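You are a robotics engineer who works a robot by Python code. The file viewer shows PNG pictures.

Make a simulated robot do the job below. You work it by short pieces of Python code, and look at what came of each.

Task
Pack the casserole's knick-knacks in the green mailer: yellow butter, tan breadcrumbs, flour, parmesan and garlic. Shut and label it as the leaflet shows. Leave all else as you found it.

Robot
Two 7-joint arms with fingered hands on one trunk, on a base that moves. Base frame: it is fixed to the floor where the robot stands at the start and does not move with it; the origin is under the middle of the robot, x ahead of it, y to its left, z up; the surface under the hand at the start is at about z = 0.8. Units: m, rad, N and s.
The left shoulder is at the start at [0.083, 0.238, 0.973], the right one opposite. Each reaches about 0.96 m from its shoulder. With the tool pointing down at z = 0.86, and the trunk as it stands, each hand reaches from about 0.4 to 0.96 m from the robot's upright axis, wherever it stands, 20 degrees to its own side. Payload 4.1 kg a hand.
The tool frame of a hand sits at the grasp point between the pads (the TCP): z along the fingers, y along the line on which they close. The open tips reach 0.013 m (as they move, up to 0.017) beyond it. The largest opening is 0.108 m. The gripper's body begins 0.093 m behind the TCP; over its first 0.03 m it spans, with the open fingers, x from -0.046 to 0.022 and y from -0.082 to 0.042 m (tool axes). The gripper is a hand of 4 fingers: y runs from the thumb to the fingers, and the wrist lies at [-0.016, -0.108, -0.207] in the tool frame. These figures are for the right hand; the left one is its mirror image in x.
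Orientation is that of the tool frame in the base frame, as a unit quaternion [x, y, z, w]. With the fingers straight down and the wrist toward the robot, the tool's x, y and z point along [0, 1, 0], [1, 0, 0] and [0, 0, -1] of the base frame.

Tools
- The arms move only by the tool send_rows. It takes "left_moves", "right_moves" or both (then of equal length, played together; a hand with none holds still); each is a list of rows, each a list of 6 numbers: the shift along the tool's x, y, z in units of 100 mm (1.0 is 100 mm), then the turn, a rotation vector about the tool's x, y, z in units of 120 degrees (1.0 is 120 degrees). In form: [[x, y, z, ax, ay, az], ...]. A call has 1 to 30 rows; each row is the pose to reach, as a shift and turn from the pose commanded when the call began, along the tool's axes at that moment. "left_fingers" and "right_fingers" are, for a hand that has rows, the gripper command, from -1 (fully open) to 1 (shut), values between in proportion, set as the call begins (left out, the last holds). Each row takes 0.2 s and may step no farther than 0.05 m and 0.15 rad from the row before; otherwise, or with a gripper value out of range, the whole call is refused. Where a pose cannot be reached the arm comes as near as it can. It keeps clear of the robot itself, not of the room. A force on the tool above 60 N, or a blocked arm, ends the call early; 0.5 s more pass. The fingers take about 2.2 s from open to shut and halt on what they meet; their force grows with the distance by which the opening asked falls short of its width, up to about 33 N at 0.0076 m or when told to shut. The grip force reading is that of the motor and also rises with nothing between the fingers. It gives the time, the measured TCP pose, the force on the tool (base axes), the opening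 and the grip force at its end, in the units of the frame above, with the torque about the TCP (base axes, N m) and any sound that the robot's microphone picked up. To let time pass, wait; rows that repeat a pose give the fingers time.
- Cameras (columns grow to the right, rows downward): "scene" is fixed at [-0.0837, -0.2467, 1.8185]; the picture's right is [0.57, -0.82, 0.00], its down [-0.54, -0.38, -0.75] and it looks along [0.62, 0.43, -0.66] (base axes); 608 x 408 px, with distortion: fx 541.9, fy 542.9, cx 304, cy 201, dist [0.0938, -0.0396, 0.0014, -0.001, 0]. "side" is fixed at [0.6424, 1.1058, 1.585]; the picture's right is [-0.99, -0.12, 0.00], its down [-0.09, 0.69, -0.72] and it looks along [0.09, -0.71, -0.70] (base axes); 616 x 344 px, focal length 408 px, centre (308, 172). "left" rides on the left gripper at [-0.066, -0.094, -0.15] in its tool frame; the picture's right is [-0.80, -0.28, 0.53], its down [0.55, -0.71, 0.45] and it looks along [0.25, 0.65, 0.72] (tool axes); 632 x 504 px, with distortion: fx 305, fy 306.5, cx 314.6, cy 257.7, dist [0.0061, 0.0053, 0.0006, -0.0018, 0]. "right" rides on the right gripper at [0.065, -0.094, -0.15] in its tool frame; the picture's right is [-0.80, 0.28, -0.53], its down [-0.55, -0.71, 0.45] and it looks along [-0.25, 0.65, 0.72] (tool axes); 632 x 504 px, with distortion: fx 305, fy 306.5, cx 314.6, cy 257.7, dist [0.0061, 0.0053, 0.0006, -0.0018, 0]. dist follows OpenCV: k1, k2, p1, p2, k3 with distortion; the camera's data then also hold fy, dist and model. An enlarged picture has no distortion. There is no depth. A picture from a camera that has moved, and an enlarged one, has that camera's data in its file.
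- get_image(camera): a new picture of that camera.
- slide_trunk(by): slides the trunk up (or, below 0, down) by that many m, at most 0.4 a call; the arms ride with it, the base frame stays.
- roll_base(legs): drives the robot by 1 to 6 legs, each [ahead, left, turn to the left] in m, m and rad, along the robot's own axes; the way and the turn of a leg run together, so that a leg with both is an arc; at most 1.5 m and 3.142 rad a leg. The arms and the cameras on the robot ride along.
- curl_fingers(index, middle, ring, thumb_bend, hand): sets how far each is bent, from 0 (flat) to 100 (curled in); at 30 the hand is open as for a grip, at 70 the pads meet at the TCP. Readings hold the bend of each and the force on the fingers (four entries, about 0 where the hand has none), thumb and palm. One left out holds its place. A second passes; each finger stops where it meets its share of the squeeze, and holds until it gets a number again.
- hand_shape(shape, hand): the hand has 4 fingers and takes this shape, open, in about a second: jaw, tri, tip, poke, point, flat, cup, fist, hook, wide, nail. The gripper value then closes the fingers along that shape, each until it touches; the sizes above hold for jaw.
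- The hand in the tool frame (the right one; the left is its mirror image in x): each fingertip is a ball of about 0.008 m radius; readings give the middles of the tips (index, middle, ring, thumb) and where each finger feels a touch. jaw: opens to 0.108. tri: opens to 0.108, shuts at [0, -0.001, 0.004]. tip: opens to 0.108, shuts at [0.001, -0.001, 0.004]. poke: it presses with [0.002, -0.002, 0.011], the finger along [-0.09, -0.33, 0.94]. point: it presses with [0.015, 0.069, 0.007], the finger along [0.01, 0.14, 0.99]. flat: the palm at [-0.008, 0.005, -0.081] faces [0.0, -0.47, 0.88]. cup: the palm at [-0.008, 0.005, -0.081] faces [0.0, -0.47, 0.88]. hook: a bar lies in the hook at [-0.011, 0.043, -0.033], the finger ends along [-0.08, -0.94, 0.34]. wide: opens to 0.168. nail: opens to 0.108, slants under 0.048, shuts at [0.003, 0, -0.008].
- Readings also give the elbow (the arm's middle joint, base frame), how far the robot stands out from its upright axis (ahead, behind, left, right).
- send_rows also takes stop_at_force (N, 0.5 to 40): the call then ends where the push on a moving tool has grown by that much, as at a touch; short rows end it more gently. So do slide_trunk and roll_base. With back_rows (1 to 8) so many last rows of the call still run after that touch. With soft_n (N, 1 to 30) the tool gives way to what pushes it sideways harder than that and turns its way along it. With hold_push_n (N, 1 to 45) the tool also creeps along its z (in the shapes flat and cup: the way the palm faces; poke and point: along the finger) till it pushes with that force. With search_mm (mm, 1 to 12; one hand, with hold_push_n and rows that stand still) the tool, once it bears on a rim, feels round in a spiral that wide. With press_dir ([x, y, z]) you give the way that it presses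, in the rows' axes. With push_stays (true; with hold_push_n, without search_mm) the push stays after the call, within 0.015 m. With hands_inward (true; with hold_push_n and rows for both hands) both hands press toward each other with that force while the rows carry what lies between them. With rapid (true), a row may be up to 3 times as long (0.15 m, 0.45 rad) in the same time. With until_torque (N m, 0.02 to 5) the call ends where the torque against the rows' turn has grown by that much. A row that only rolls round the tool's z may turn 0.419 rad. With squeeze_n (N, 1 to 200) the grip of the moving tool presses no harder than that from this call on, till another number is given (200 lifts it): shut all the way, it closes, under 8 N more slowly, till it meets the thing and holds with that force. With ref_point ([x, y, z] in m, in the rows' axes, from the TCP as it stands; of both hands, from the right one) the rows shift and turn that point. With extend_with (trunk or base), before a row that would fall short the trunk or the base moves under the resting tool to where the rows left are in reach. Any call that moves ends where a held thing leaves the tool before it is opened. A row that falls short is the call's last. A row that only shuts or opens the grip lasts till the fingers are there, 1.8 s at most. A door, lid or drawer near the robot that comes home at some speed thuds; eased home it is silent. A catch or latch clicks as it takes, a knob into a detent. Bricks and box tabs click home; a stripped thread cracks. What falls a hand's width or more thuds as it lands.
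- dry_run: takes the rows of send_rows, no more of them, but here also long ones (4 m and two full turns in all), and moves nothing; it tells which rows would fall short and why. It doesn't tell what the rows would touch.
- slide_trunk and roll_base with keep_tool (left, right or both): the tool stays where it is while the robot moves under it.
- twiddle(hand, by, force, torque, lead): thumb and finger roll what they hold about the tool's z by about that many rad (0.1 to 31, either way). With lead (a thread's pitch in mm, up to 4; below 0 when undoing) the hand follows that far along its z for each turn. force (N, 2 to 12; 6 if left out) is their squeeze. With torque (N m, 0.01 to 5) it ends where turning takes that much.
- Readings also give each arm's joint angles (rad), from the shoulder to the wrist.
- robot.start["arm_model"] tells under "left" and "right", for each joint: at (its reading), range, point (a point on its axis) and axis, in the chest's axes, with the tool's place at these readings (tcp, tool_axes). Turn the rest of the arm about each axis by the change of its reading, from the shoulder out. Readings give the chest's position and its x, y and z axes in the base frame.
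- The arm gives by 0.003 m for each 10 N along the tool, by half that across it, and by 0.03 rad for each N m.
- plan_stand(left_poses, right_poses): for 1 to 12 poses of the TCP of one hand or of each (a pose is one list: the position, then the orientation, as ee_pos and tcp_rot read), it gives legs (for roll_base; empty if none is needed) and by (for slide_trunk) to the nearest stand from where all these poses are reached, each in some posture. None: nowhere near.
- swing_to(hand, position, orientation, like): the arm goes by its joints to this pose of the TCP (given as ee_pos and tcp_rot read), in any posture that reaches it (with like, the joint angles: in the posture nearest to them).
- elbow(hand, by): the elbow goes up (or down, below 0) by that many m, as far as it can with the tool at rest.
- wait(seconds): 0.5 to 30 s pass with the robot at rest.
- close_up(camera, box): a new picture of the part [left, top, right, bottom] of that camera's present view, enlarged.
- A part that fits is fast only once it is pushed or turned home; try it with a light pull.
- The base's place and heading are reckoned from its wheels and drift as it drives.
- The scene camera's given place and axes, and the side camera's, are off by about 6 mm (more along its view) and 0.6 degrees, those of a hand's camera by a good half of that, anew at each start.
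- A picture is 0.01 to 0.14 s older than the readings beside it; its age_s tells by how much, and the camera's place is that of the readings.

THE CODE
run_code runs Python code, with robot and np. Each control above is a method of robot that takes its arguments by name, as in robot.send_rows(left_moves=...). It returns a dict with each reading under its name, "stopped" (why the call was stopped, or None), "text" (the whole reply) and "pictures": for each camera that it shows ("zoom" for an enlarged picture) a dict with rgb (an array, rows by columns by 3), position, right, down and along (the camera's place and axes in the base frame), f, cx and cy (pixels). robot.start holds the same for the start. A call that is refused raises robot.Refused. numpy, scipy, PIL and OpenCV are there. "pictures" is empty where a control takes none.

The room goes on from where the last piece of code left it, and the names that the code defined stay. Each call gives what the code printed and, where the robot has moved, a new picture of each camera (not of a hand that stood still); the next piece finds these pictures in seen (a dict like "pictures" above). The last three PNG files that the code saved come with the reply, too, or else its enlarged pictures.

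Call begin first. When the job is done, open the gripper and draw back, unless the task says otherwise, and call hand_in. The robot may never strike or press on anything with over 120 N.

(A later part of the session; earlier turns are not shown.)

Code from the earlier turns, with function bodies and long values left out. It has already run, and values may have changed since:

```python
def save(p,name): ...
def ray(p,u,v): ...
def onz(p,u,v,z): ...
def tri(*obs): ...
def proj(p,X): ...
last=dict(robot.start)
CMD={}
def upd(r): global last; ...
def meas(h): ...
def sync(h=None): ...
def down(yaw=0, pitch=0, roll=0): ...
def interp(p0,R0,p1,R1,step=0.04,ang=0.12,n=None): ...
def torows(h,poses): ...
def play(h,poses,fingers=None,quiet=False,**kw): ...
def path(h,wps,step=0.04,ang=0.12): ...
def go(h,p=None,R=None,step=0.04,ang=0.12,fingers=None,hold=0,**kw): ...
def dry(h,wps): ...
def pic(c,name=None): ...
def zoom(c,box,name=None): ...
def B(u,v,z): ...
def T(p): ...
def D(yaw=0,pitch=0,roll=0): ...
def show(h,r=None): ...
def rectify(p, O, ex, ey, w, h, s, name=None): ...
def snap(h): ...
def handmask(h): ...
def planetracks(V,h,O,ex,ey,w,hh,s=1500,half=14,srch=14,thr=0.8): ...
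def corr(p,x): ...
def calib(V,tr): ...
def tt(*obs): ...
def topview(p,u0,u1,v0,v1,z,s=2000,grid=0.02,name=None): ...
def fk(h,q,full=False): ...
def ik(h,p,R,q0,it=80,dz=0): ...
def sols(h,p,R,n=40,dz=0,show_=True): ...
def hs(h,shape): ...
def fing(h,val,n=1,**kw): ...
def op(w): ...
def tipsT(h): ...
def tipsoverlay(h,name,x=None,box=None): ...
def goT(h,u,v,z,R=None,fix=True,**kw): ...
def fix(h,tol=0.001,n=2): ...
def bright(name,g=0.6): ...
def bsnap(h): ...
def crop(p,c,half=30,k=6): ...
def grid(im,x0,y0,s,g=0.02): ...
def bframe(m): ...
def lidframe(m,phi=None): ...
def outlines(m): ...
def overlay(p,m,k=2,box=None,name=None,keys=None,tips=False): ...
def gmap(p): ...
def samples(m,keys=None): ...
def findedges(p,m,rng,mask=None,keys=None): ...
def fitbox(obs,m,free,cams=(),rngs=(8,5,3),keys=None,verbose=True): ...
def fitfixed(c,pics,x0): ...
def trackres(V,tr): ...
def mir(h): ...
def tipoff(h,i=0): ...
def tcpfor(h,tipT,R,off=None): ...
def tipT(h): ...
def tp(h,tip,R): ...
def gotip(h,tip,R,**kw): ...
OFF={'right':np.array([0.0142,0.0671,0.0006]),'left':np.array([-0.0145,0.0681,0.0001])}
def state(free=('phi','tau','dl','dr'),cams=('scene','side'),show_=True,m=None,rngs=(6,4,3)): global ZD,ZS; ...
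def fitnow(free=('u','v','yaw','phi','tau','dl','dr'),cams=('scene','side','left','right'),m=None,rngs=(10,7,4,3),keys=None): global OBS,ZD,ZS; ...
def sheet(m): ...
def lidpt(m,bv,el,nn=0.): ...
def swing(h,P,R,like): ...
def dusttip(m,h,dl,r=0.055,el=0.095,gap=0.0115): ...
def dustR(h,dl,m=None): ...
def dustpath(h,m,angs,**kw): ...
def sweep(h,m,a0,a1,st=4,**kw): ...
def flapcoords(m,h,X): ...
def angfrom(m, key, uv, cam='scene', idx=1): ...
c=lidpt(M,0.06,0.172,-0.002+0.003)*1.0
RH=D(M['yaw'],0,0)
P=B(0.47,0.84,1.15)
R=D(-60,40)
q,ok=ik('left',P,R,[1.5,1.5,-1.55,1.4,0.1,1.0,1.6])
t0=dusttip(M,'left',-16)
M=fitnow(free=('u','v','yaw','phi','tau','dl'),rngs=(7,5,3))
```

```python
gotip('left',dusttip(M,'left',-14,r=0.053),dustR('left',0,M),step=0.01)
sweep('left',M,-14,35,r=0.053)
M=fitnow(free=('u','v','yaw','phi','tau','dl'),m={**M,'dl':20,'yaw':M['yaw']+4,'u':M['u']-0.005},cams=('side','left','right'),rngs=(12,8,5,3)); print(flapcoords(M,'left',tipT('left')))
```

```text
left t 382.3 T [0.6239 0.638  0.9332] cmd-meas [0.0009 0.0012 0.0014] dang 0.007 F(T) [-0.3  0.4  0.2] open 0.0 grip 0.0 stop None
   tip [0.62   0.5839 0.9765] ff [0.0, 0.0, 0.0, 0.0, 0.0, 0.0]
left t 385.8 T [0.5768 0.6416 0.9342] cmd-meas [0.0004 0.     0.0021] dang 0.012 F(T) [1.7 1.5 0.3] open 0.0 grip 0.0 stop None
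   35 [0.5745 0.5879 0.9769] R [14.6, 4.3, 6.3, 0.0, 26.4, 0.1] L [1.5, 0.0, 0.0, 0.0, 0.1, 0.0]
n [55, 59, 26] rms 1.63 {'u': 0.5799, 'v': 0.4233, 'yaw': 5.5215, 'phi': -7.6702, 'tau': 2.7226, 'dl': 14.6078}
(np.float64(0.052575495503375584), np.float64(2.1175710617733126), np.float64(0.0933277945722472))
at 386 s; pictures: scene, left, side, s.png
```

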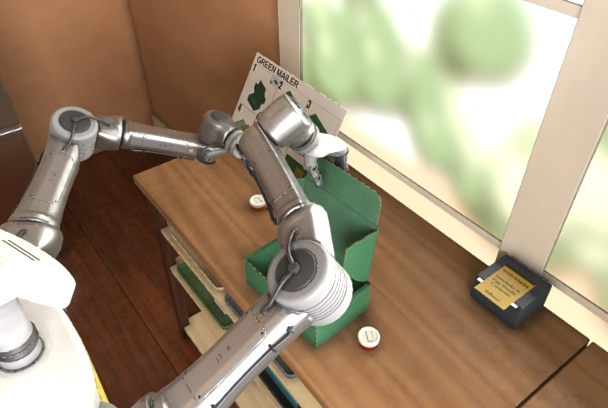

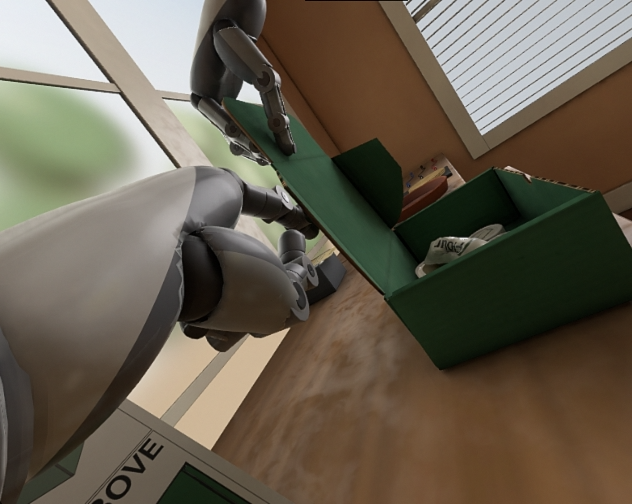

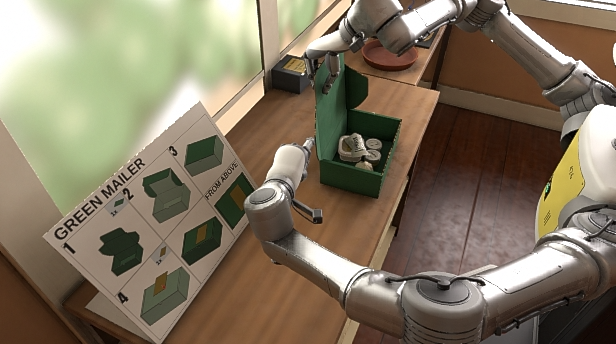

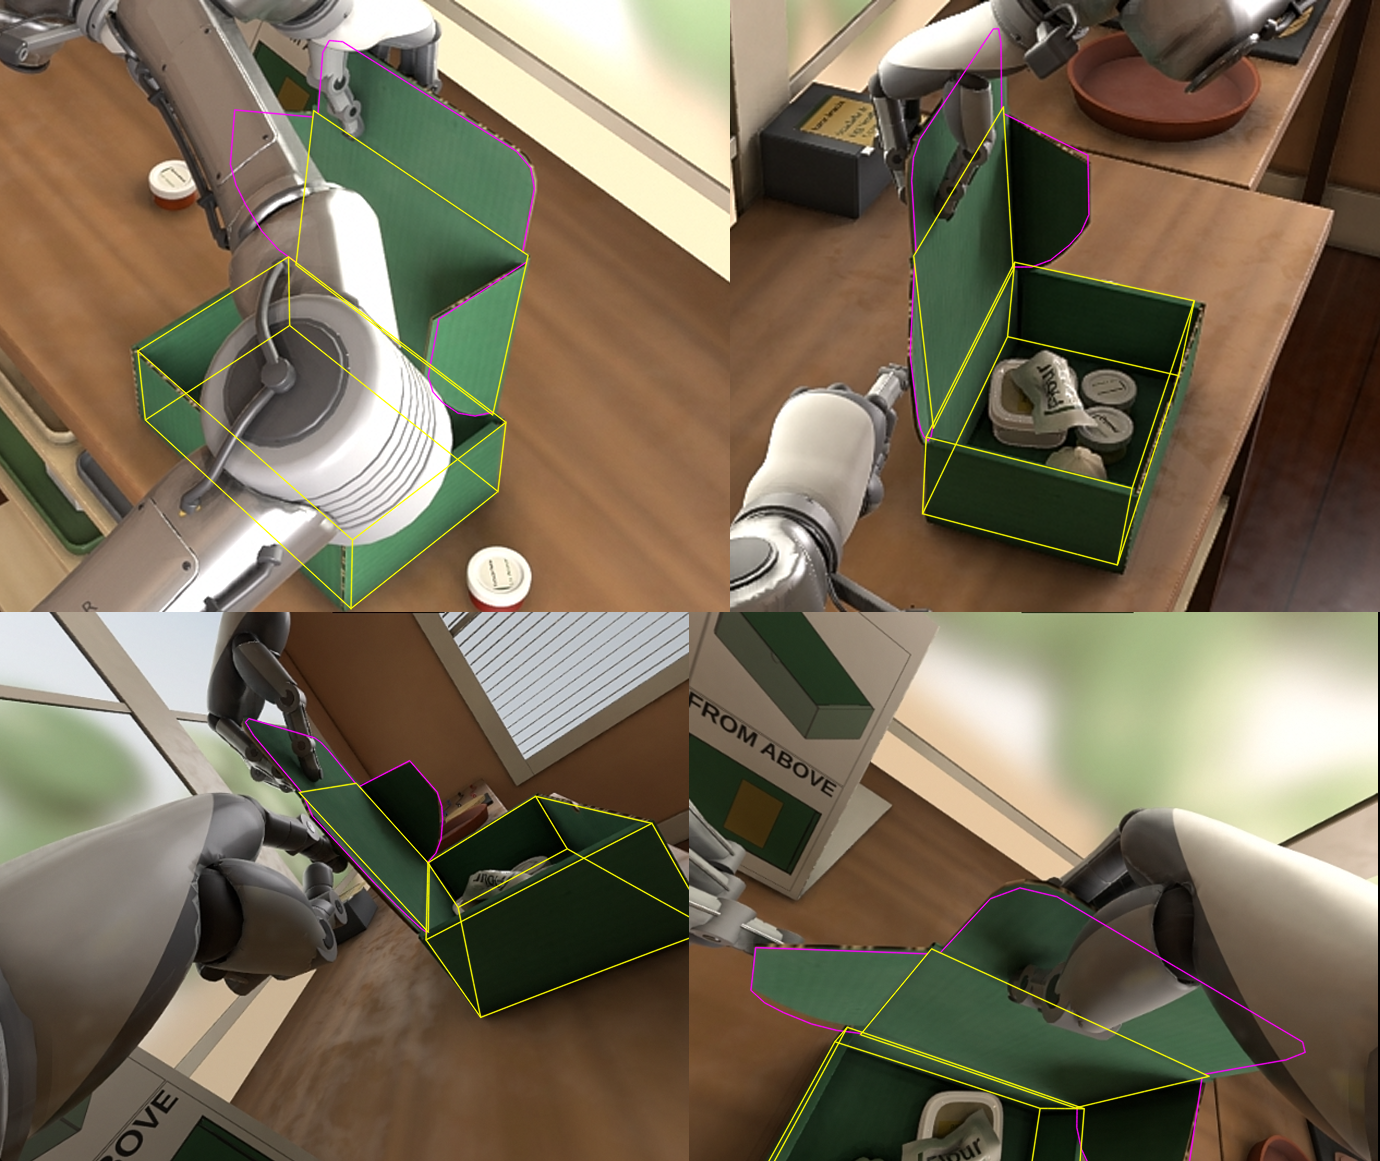

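```python
def stepfold(h,a1,r=0.051,cams=('side','left','right'),lag=5):
    global M
    key='dl' if h=='left' else 'dr'
    sweep(h,M,M[key],a1,r=r)
    M=fitnow(free=('u','v','yaw','phi','tau'),m={**M,key:a1-lag},cams=cams,rngs=(10,7,5,3),keys=['tuck','lid','top','bot','v0','v1','v2','v3'])
    rr,a,e=flapcoords(M,h,tipT(h)); M[key]=a+np.degrees(np.arcsin(0.0115/rr)); print('   r %.3f flap %.1f'%(rr,M[key])); sheet(M)
stepfold('left',42); stepfold('left',68); stepfold('left',88)
```

```text
left t 388.3 T [0.5493 0.6328 0.9368] cmd-meas [ 0.     -0.0001  0.0014] dang 0.007 F(T) [ 2.9  1.2 -0.3] open 0.0 grip 0.1 stop None
   42 [0.552  0.5785 0.9789] R [9.6, 3.7, 8.6, 0.0, 24.6, 0.0] L [2.9, 0.1, 0.0, 0.1, 0.0, 0.0]
n [50, 40, 9] rms 1.39 {'u': 0.5732, 'v': 0.4209, 'yaw': 8.2018, 'phi': -10.3122, 'tau': 0.706}
   r 0.050 flap 31.5
left t 391.2 T [0.5216 0.6102 0.9406] cmd-meas [0.0001 0.0009 0.0011] dang 0.004 F(T) [ 0.2  1.7 -0.4] open 0.1038 grip 0.1 stop None
   68 [0.5264 0.5573 0.9844] R [9.2, 5.7, 6.9, 0.1, 22.8, 0.1] L [1.9, 0.0, 0.0, 0.1, 0.0, 0.0]
n [37, 40, 10] rms 1.51 {'u': 0.5751, 'v': 0.4208, 'yaw': 7.79, 'phi': -10.3441, 'tau': 1.9803}
   r 0.056 flap 69.4
left t 393.3 T [0.5126 0.5937 0.9428] cmd-meas [ 0.0013 -0.0007  0.0003] dang 0.008 F(T) [0.7 1.4 0.5] open 0.0001 grip 0.0 stop None
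   88 [0.5235 0.5401 0.9858] R [7.2, 6.7, 5.7, 0.0, 20.3, 0.0] L [1.4, 0.1, 0.1, 0.1, 0.0, 0.0]
n [28, 41, 16] rms 1.57 {'u': 0.5772, 'v': 0.4227, 'yaw': 6.3862, 'phi': -8.8523, 'tau': 3.6106}
   r 0.057 flap 90.6
at 394 s; pictures: scene, left, side, s.png
```

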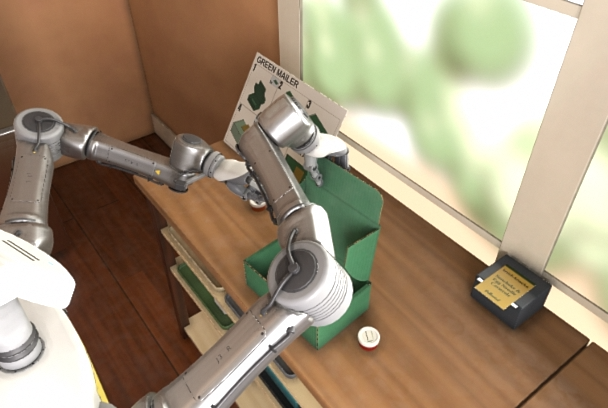

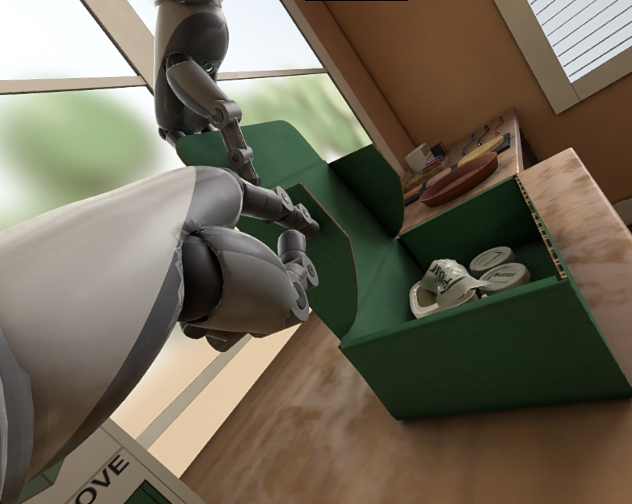

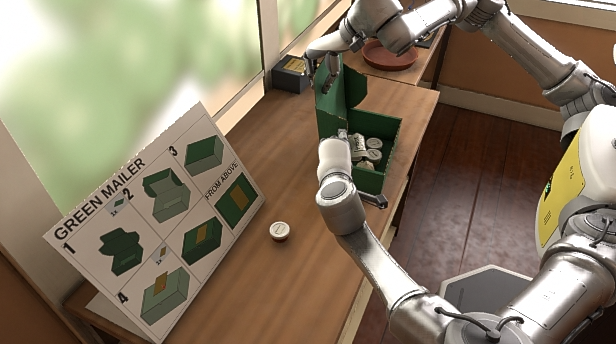

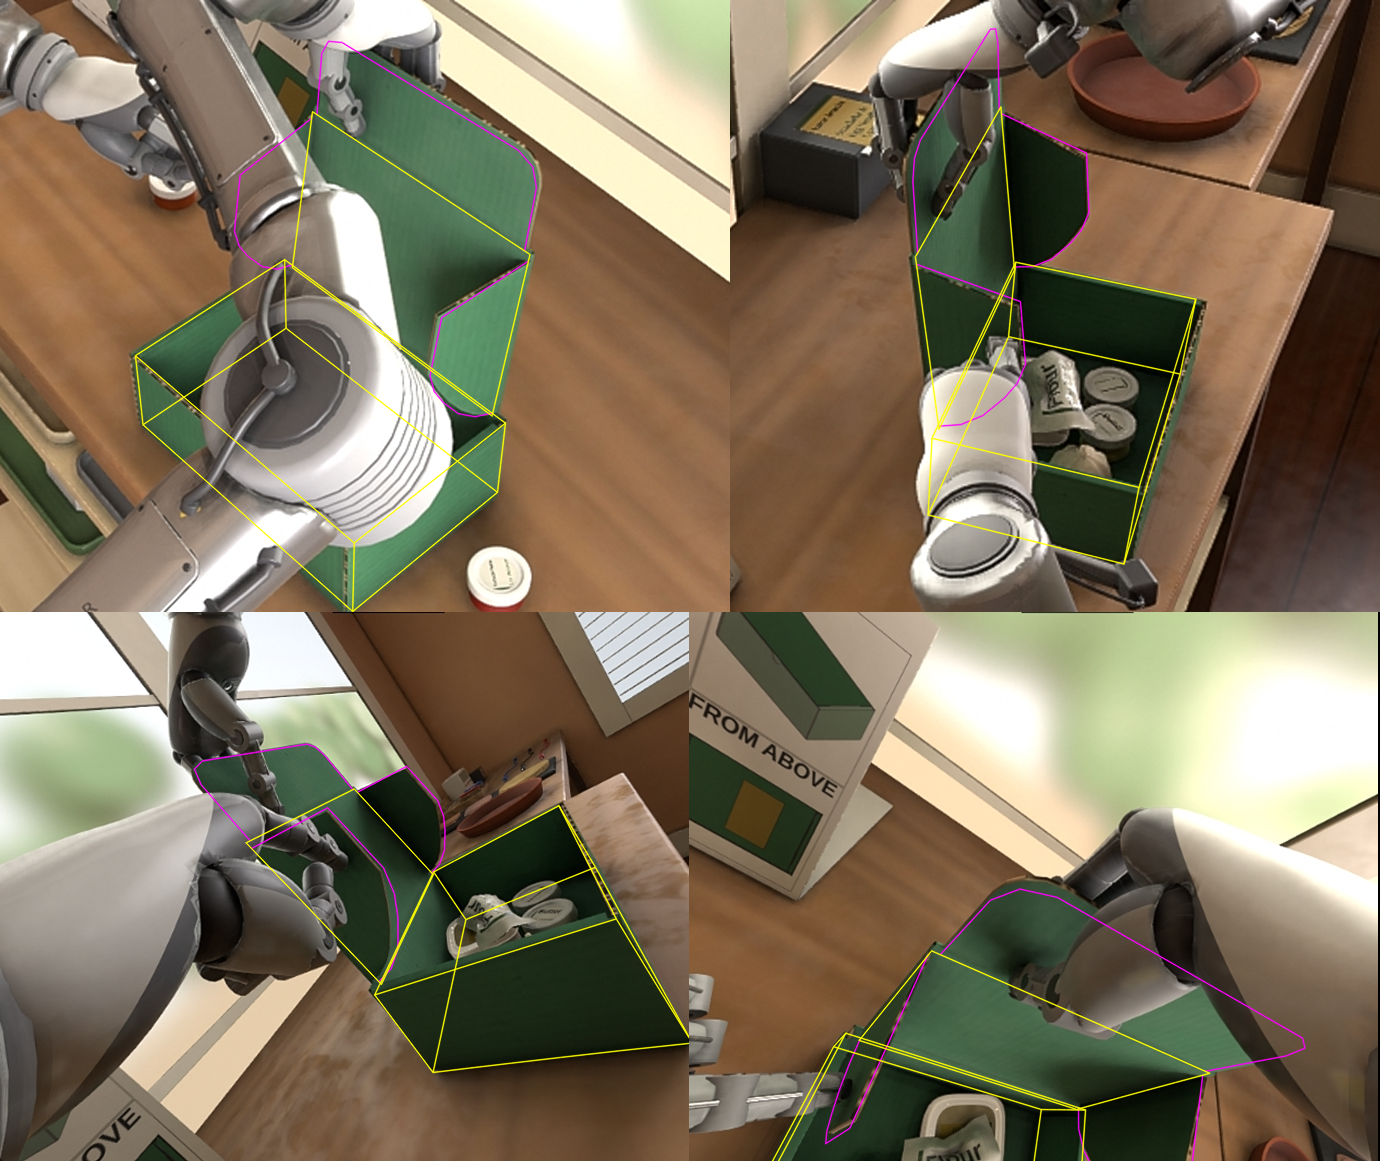

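```python
cams=('scene','side','left','right')
stepfold('left',110,r=0.046,cams=cams); stepfold('left',128,r=0.049,cams=cams)
if last['left_finger forces'][0]<3.5: stepfold('left',141,r=0.051,cams=cams)
```

```text
left t 395.8 T [0.5128 0.576  0.9397] cmd-meas [0.0029 0.0003 0.002 ] dang 0.010 F(T) [-0.3  2.1 -0.4] open 0.0001 grip 0.2 stop None
   110 [0.5299 0.5245 0.9822] R [13.2, 6.7, 3.2, 0.0, 22.9, 0.0] L [1.5, 0.0, 0.0, 0.1, 0.0, 0.1]
n [32, 28, 40, 18] rms 1.05 {'u': 0.5811, 'v': 0.4239, 'yaw': 2.8615, 'phi': -6.5691, 'tau': 3.1682}
   r 0.058 flap 110.2
left t 397.7 T [0.5194 0.5628 0.9399] cmd-meas [ 0.001  -0.0006  0.0003] dang 0.005 F(T) [-1.6  1.3 -0.3] open 0.1039 grip 0.1 stop None
   128 [0.54   0.5138 0.9823] R [15.9, 7.7, 2.1, 0.0, 24.6, 0.0] L [2.0, 0.0, 0.1, 0.0, 0.1, 0.0]
n [33, 31, 32, 19] rms 1.10 {'u': 0.5834, 'v': 0.4238, 'yaw': 2.7429, 'phi': -5.8346, 'tau': 3.6333}
   r 0.053 flap 124.6
left t 399.6 T [0.5214 0.5497 0.9367] cmd-meas [ 0.0017 -0.0004  0.0026] dang 0.005 F(T) [-1.4  2.3  1.4] open 0.0001 grip 0.0 stop None
   141 [0.5447 0.5017 0.9802] R [15.1, 9.7, 3.4, 0.1, 26.2, 0.1] L [2.3, 0.1, 0.0, 0.0, 0.0, 0.0]
n [32, 35, 24, 20] rms 1.07 {'u': 0.5848, 'v': 0.4237, 'yaw': 2.8184, 'phi': -5.3312, 'tau': 2.9708}
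   r 0.055 flap 137.4
at 400 s; pictures: scene, left, side, s.png
```

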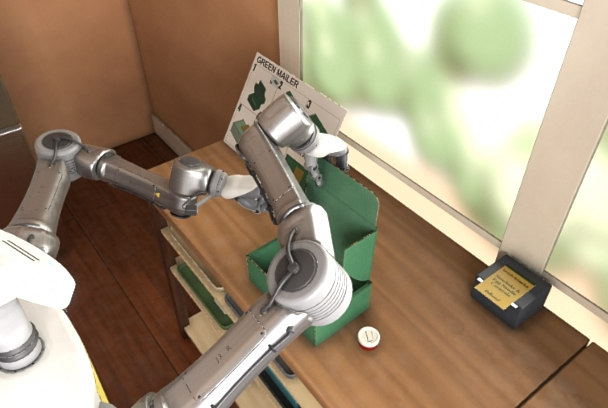

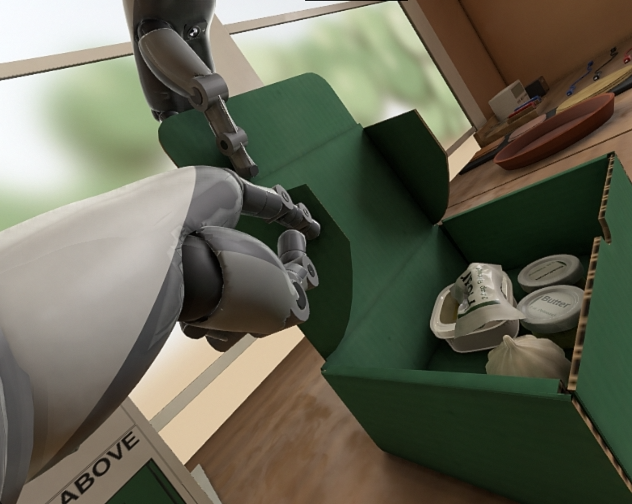

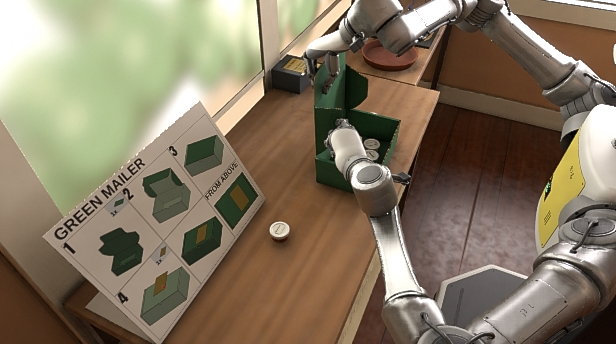

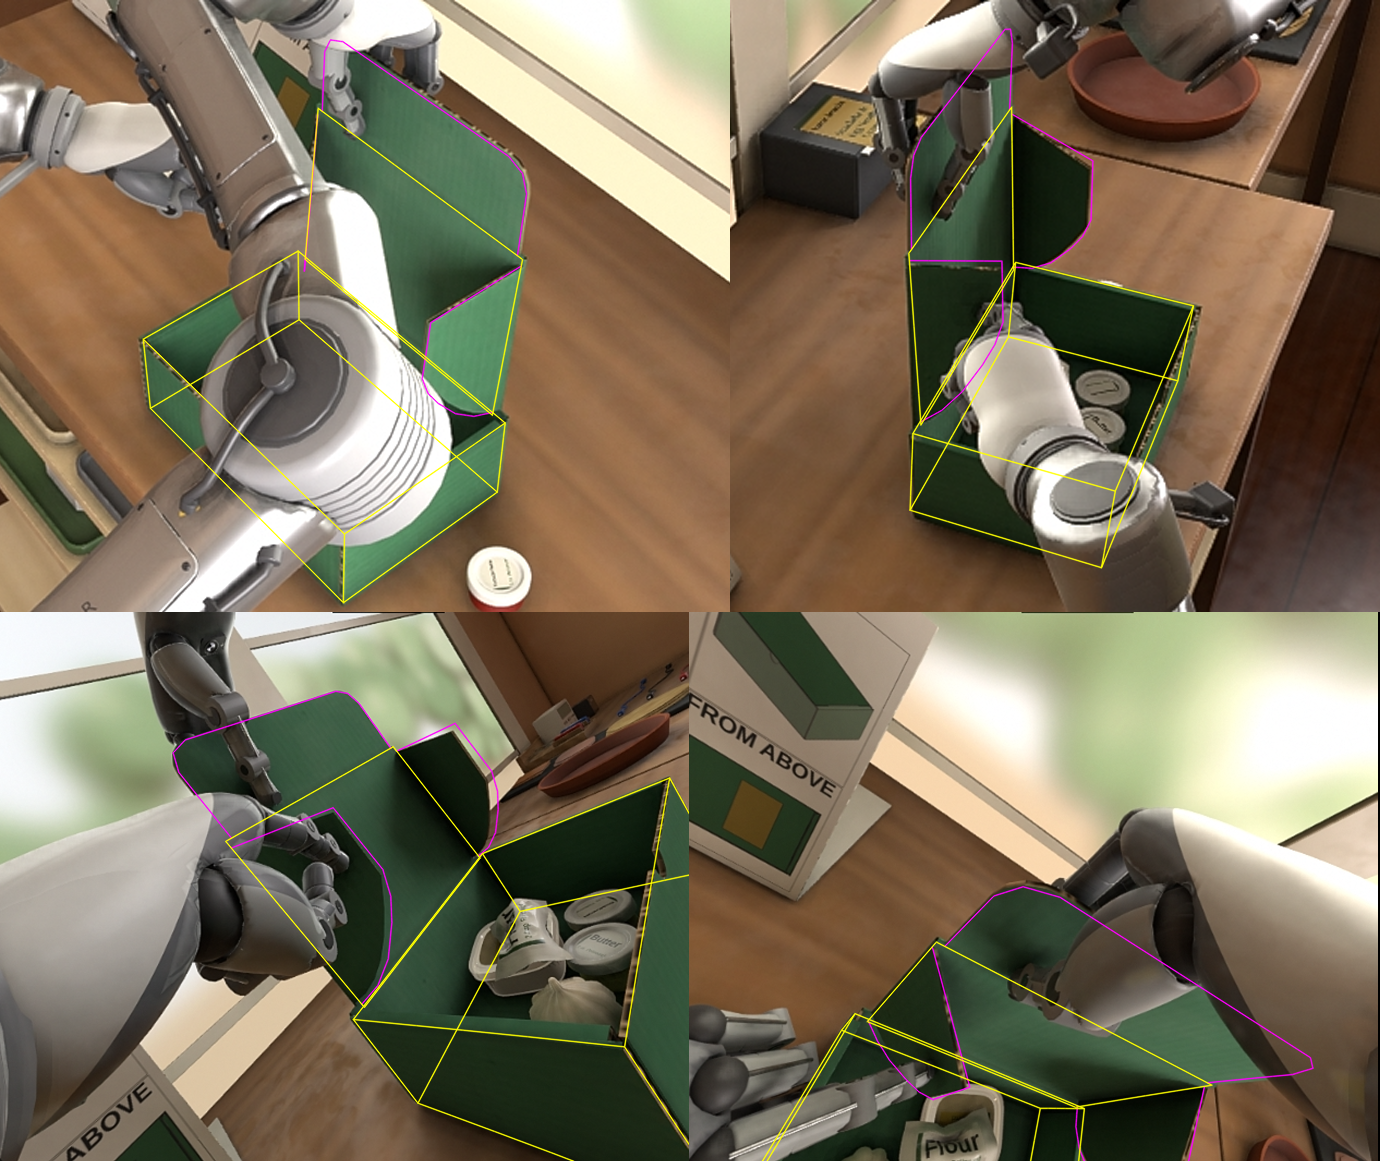

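```python
for a in (142,145,148):
    sweep('left',M,a-3,a,r=0.051)
    if last['left_finger forces'][0]>3.5: break
sweep('left',M,140,85,r=0.052,st=4)
t=tipT('left'); gotip('left',t+[-0.01,0.07,0.015],dustR('left',85,M),step=0.015)
M=fitnow(free=('u','v','yaw','phi','tau'),m={**M,'dl':100},keys=['tuck','lid','top','bot','v0','v1','v2','v3'],rngs=(9,6,3))
```

```text
left t 400.7 T [0.5225 0.5476 0.9371] cmd-meas [0.0014 0.0006 0.0018] dang 0.011 F(T) [-1.9  1.9  0. ] open 0.1038 grip 0.1 stop None
   142 [0.5475 0.5001 0.9801] R [16.3, 5.9, 2.4, 0.0, 23.7, 0.0] L [1.8, 0.0, 0.0, 0.0, 0.1, 0.0]
left t 401.8 T [0.523  0.5433 0.937 ] cmd-meas [0.0019 0.0025 0.0018] dang 0.006 F(T) [-1.5  0.8  0.7] open 0.1038 grip 0.1 stop None
   145 [0.549  0.4962 0.9799] R [16.2, 6.4, 2.3, 0.0, 23.9, 0.0] L [2.1, 0.0, 0.0, 0.1, 0.0, 0.0]
left t 402.9 T [0.5235 0.5433 0.9364] cmd-meas [0.0026 0.0001 0.0022] dang 0.008 F(T) [-1.9  1.7  0. ] open 0.1038 grip 0.1 stop None
   148 [0.5493 0.4961 0.981 ] R [16.7, 6.1, 2.4, 0.1, 23.8, 0.0] L [2.8, 0.1, 0.1, 0.0, 0.0, 0.0]
left t 406.9 T [0.5264 0.6027 0.9381] cmd-meas [ 0.0019 -0.0001  0.0018] dang 0.006 F(T) [-1.  -0.1 -0.2] open 0.1038 grip 0.0 stop None
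   85 [0.5343 0.5491 0.9812] R [15.3, 8.4, 3.6, 0.1, 26.5, 0.0] L [0.1, 0.0, 0.0, 0.0, 0.0, 0.1]
left t 408.4 T [0.5147 0.6718 0.9512] cmd-meas [0.0011 0.0006 0.0014] dang 0.006 F(T) [ 0.2 -0.8  0.4] open 0.1038 grip 0.0 stop None
   tip [0.5226 0.6182 0.9943] ff [0.1, 0.0, 0.1, 0.1, 0.1, 0.1]
n [31, 30, 42, 20] rms 1.10 {'u': 0.5883, 'v': 0.4243, 'yaw': 2.1539, 'phi': -3.5466, 'tau': 2.822}
at 408 s; pictures: scene, left, side, s.png
```

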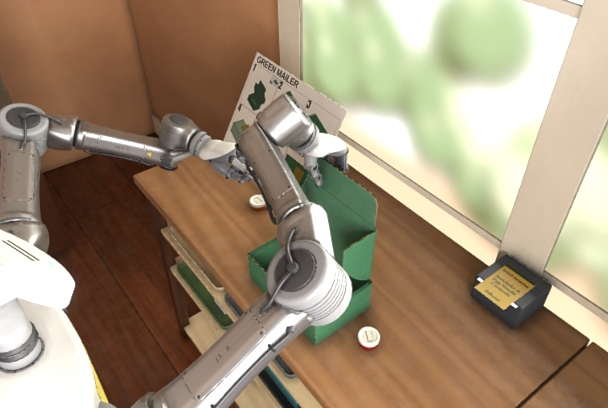

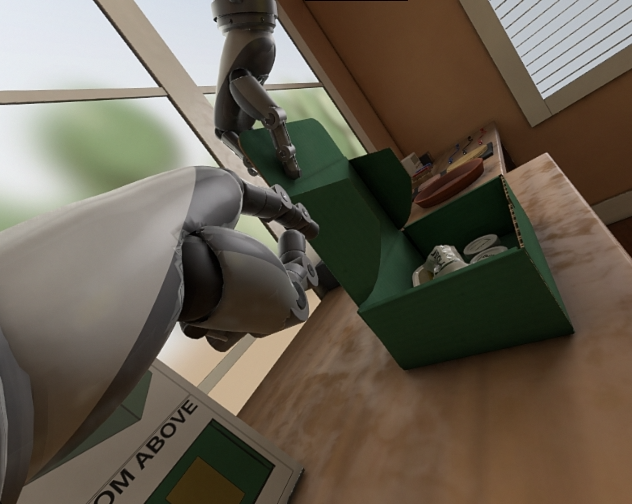

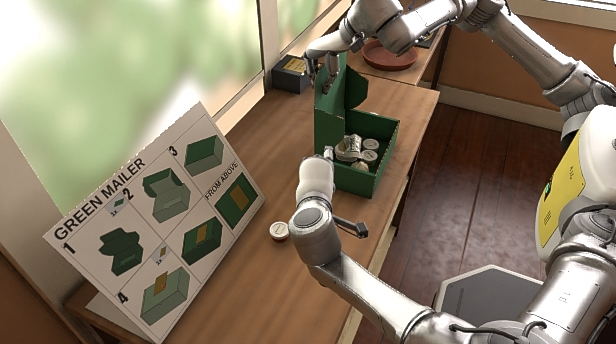

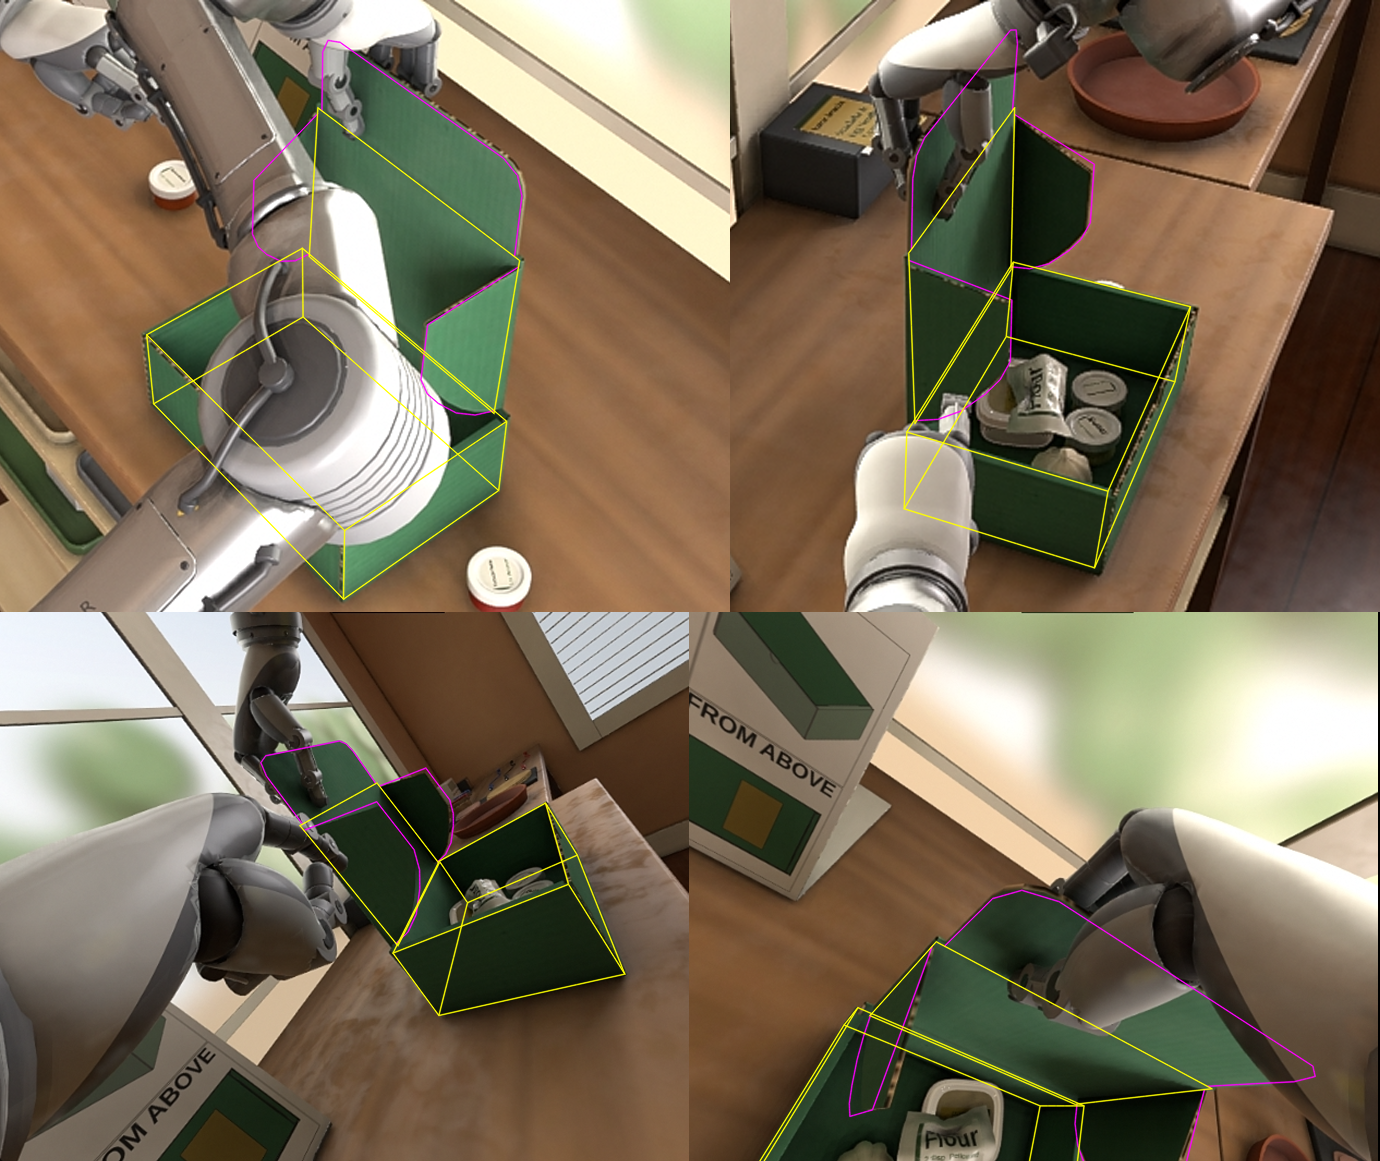

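```python
fing('right',op(0.04),6)
M=fitnow(free=('u','v','yaw','phi','tau'),m={**M,'dl':102},keys=['tuck','lid','top','bot','v0','v1','v2','v3'],rngs=(7,5,3))
def tuckpt(m,Fp,tau=None,bv=0.,out=0.,phi=None):
    O,e,n,b=lidframe(m,phi); t=np.radians(m['tau'] if tau is None else tau)
    g=e*np.cos(t)+n*np.sin(t); o=e*np.sin(t)-n*np.cos(t)
    return O+e*m['L']+g*Fp+o*out+b*bv
PIN=np.array([0,-0.0035,0.0035])
def pinpose(m,tau,pitch,Fp=0.056,bv=0.0,phi=None):
    R=D(m['yaw'],pitch,0); return (B(*tuckpt(m,Fp,tau,bv,0.0015,phi))-R.apply(PIN),R)
P0=pinpose(M,M['tau'],0,bv=0.005)
p,R=CMD['right']; go('right',np.r_[p[:2],P0[0][2]],R,step=0.01)
go('right',*P0,step=0.01); fix('right')
dry('right',[pinpose(M,t,min(t,72),bv=0.005,phi=0) for t in(15,30,45,60,75,90,100)]+[pinpose(M,140,60,bv=0.005,phi=0)]); print(last['right_joint angles'])
```

```text
right t 411.1 T [0.6007 0.4861 1.0548] cmd-meas [ 0.0004 -0.0008  0.0011] dang 0.004 F(T) [0.6 0.8 0.7] open 0.0394 grip 0.0 stop None
  tips [[0.0093, 0.0272, 0.004], [-0.0084, 0.0282, 0.0034], [-0.0267, 0.0283, 0.0012], [-0.0023, -0.0295, 0.0028]] bend [55.0, 55.0, 55.0, 56.0] ff [0.0, 0.0, 0.0, 0.0, 0.1, 0.1]
n [36, 25, 40, 20] rms 1.23 {'u': 0.5882, 'v': 0.4238, 'yaw': 1.9816, 'phi': -5.6794, 'tau': 2.7089}
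right t 412.5 T [0.6012 0.4865 1.0964] cmd-meas [-0.0001 -0.0012  0.0013] dang 0.004 F(T) [-0.1 -0.6  0.1] open 0.0394 grip 0.0 stop None
right t 414.3 T [0.6132 0.4288 1.0979] cmd-meas [-0.0019  0.0008 -0.0002] dang 0.004 F(T) [-0.2 -0.4 -0.8] open 0.0394 grip 0.2 stop None
right t 415.7 T [0.6109 0.4295 1.096 ] cmd-meas [0.0003 0.0001 0.0017] dang 0.006 F(T) [-0.  -0.5  0.1] open 0.0394 grip 0.0 stop None
every row is in reach
right fingertips at the last pose, as now bent (base frame): [[0.672, 0.244, 1.024], [0.667, 0.226, 1.024], [0.659, 0.21, 1.026], [0.641, 0.241, 0.975]]
[2.04, 0.686, -1.342, 1.419, 1.503, -1.473, 1.166]
at 416 s; pictures: scene, right, side, s.png
```

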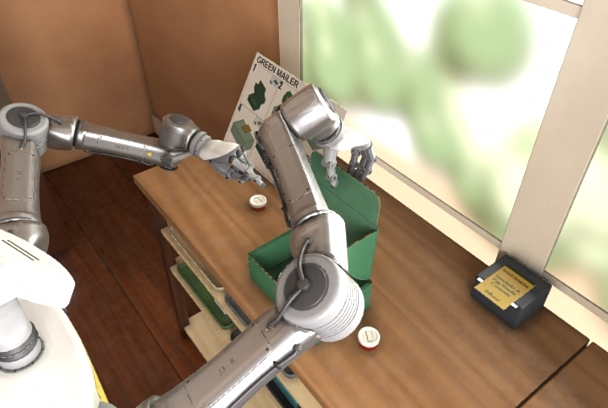

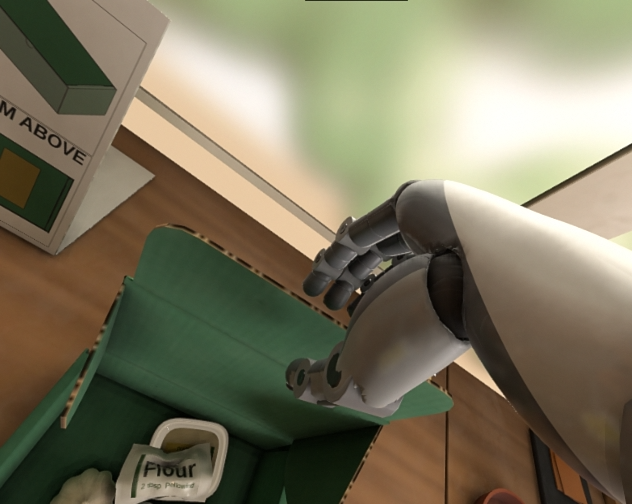

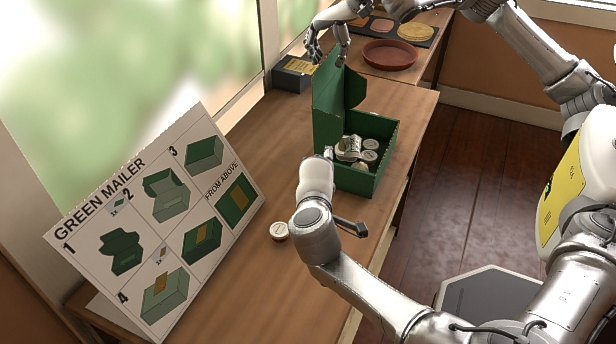

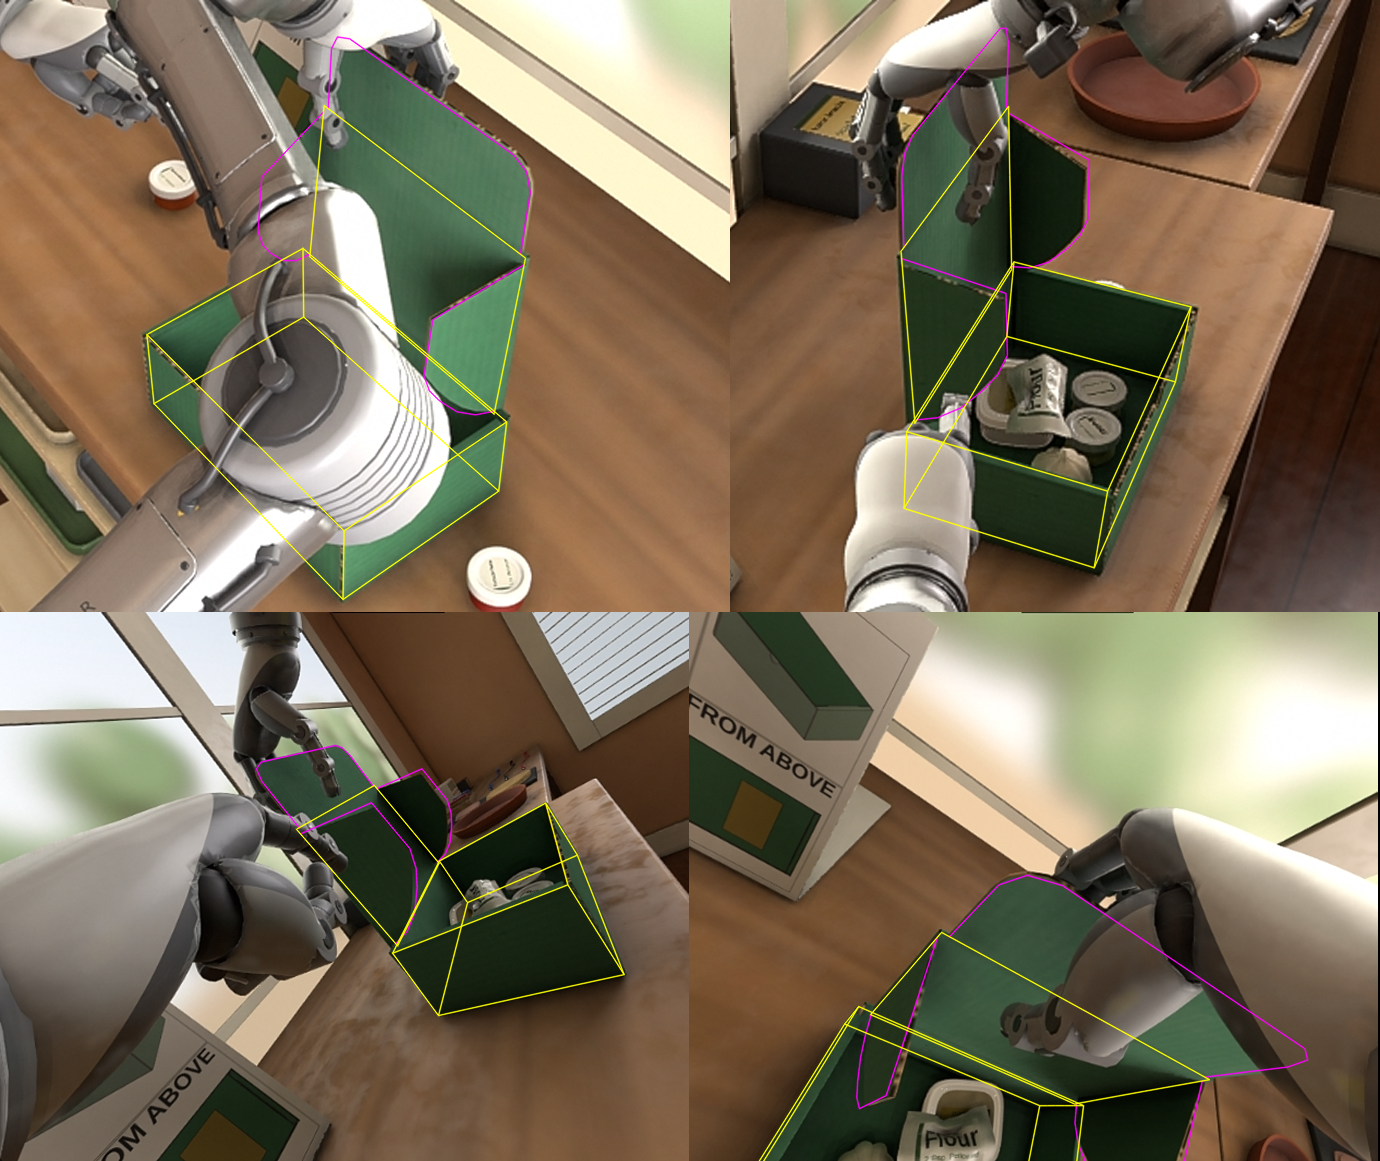

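```python
r=fing('right',1.0,6,squeeze_n=24)
MT=dict(M)
def tuckfold(t0,t1,phi0,phi1,pmax=72,st=3,lead=5):
    n=int(np.ceil(abs(t1-t0)/st)); ps=[]
    for t,ph in zip(np.linspace(t0,t1,n+1)[1:],np.linspace(phi0,phi1,n+1)[1:]):
        ps.append(pinpose(MT,t,min(t+ph+lead,pmax),bv=0.005,phi=ph))
    ps=path('right',ps,step=0.006,ang=0.07)
    r=play('right',ps+[ps[-1]]*2); print('  ',t1,last['right_finger forces'],last['right_joint angles']); return r
tuckfold(3,22,-5.7,-3); tuckfold(22,40,-3,-2)
KE=['tuck','lid','top','bot','v0','v1','v2','v3']
M=fitnow(free=('u','v','yaw','phi','tau'),m={**M,'tau':38,'phi':-1},keys=KE,rngs=(10,7,4,3))
```

```text
right t 419.2 T [0.6101 0.4292 1.096 ] cmd-meas [0.0012 0.0004 0.0017] dang 0.007 F(T) [ 0.7 -0.9 -0.1] open 0.0002 grip 23.8 stop None
  tips [[0.0099, 0.0049, 0.0031], [-0.0103, 0.0047, 0.0041], [-0.0274, 0.0055, -0.0001], [0.0013, -0.009, 0.0034]] bend [71.0, 71.0, 71.0, 69.0] ff [9.5, 7.1, 4.1, 0.1, 20.7, 0.1]
right t 421.8 T [0.5798 0.4289 1.097 ] cmd-meas [ 0.0013 -0.0003  0.    ] dang 0.008 F(T) [0.7 1.3 0.4] open 0.0002 grip 23.5 stop None
   22 [10.3, 6.6, 4.6, 0.1, 21.3, 0.0] [2.019, 0.846, -1.422, 1.909, 1.04, -1.396, 1.571]
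right t 423.9 T [0.5578 0.427  1.0927] cmd-meas [ 0.0026  0.0008 -0.0036] dang 0.007 F(T) [-0.7  0.1  7. ] open 0.0007 grip 24.3 stop None
   40 [15.5, 7.0, 5.9, 0.1, 26.8, 0.0] [1.97, 0.873, -1.518, 2.138, 0.593, -1.513, 1.826]
n [18, 25, 44, 15] rms 1.30 {'u': 0.5815, 'v': 0.4233, 'yaw': -1.5313, 'phi': 1.8029, 'tau': 19.6124}
at 424 s; pictures: scene, right, side, s.png
```

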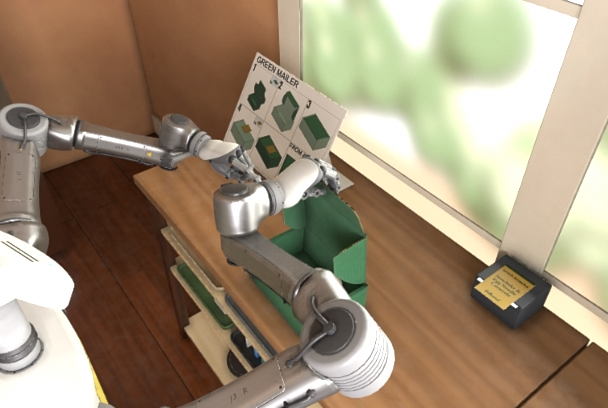

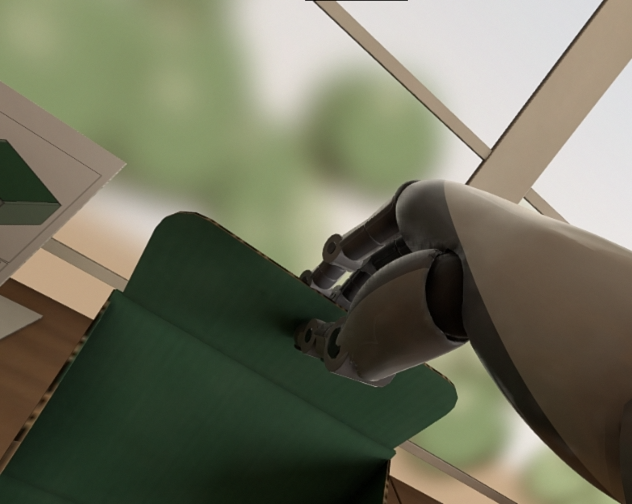

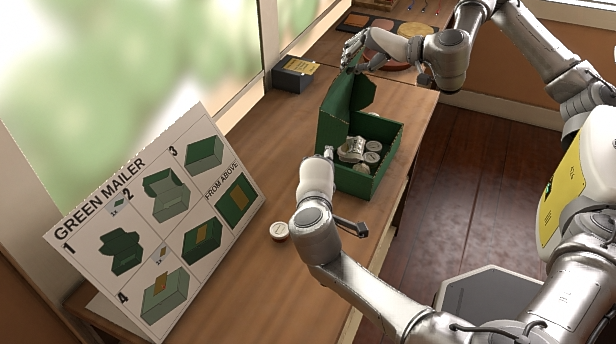

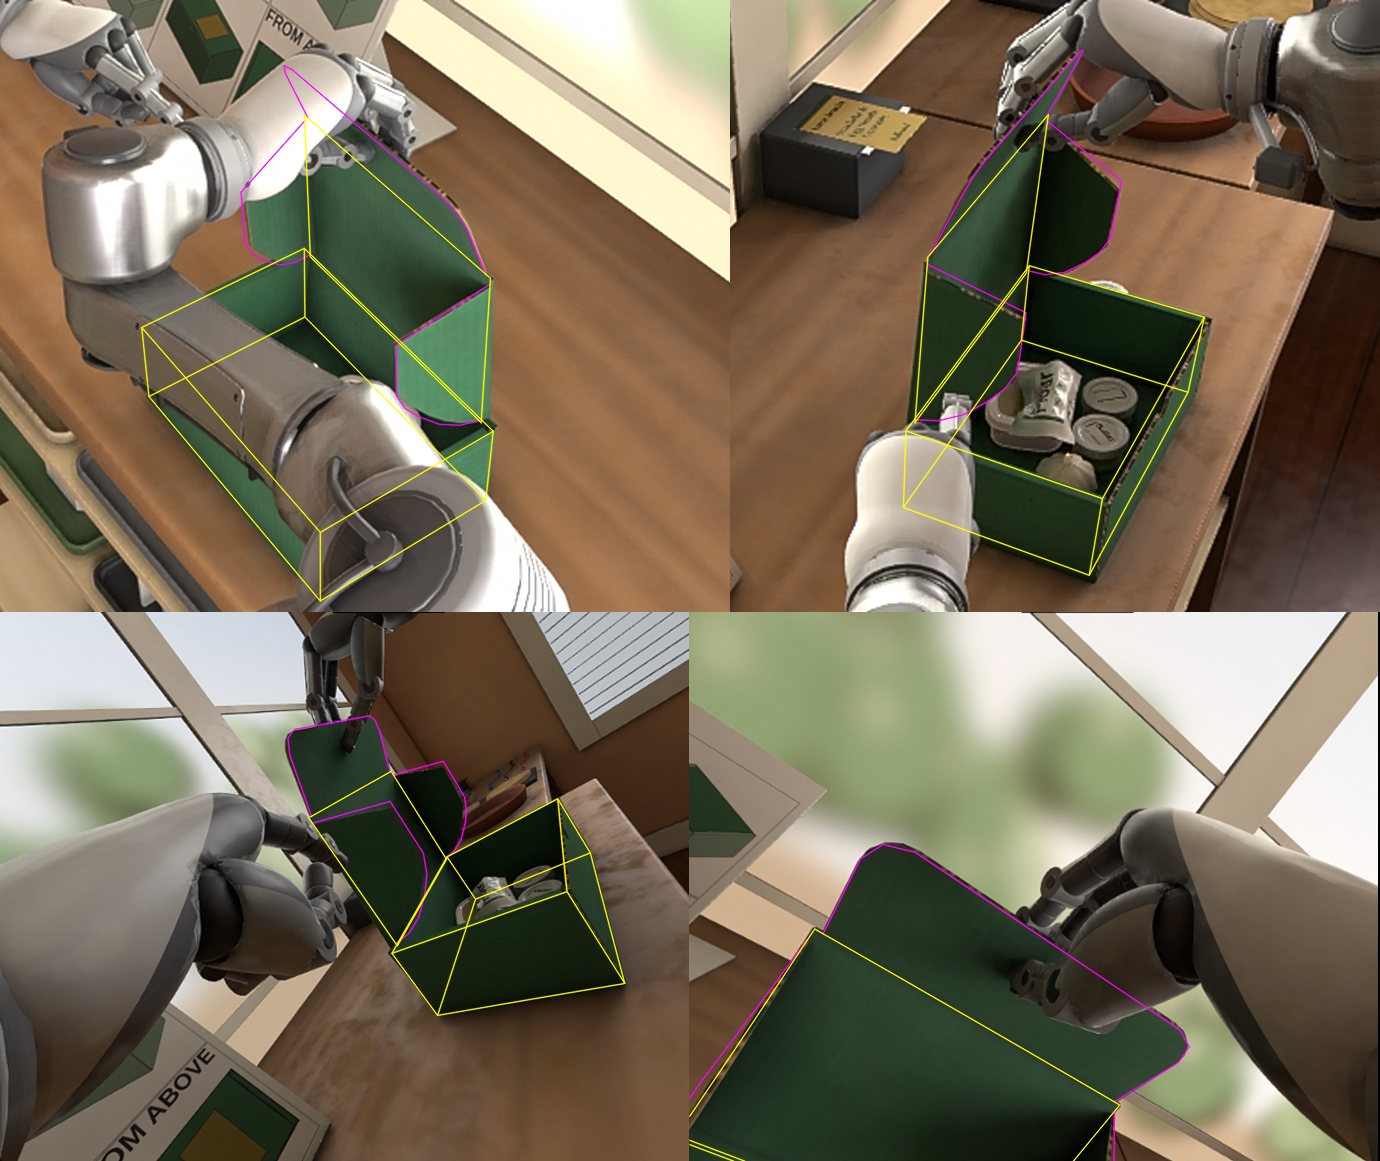

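```python
MT.update(u=0.585,yaw=0.5)
tuckfold(40,62,-2,-3,lead=3)
M=fitnow(free=('u','v','yaw','phi','tau'),m={**M,'tau':50,'phi':0},keys=KE,rngs=(12,8,4,3))
```

```text
right t 426.4 T [0.5426 0.4278 1.0782] cmd-meas [ 0.0018  0.0006 -0.0044] dang 0.002 F(T) [-1.9 -0.4  7.7] open 0.0018 grip 23.6 stop None
   62 [10.9, 7.7, 5.9, 0.1, 20.0, 0.0] [1.915, 0.805, -1.7, 2.224, 0.131, -1.744, 1.998]
code46:50: RuntimeWarning: invalid value encountered in cast
  cv2.fillPoly(sil,[cv2.convexHull(np.round(proj(p,RT.apply(np.vstack([o['top'],o['bot']])))).astype(np.int32))],255)
n [10, 19, 41, 4] rms 1.47 {'u': 0.5828, 'v': 0.4232, 'yaw': -1.5824, 'phi': -0.0976, 'tau': 47.8954}
at 426 s; pictures: scene, right, side, s.png
```

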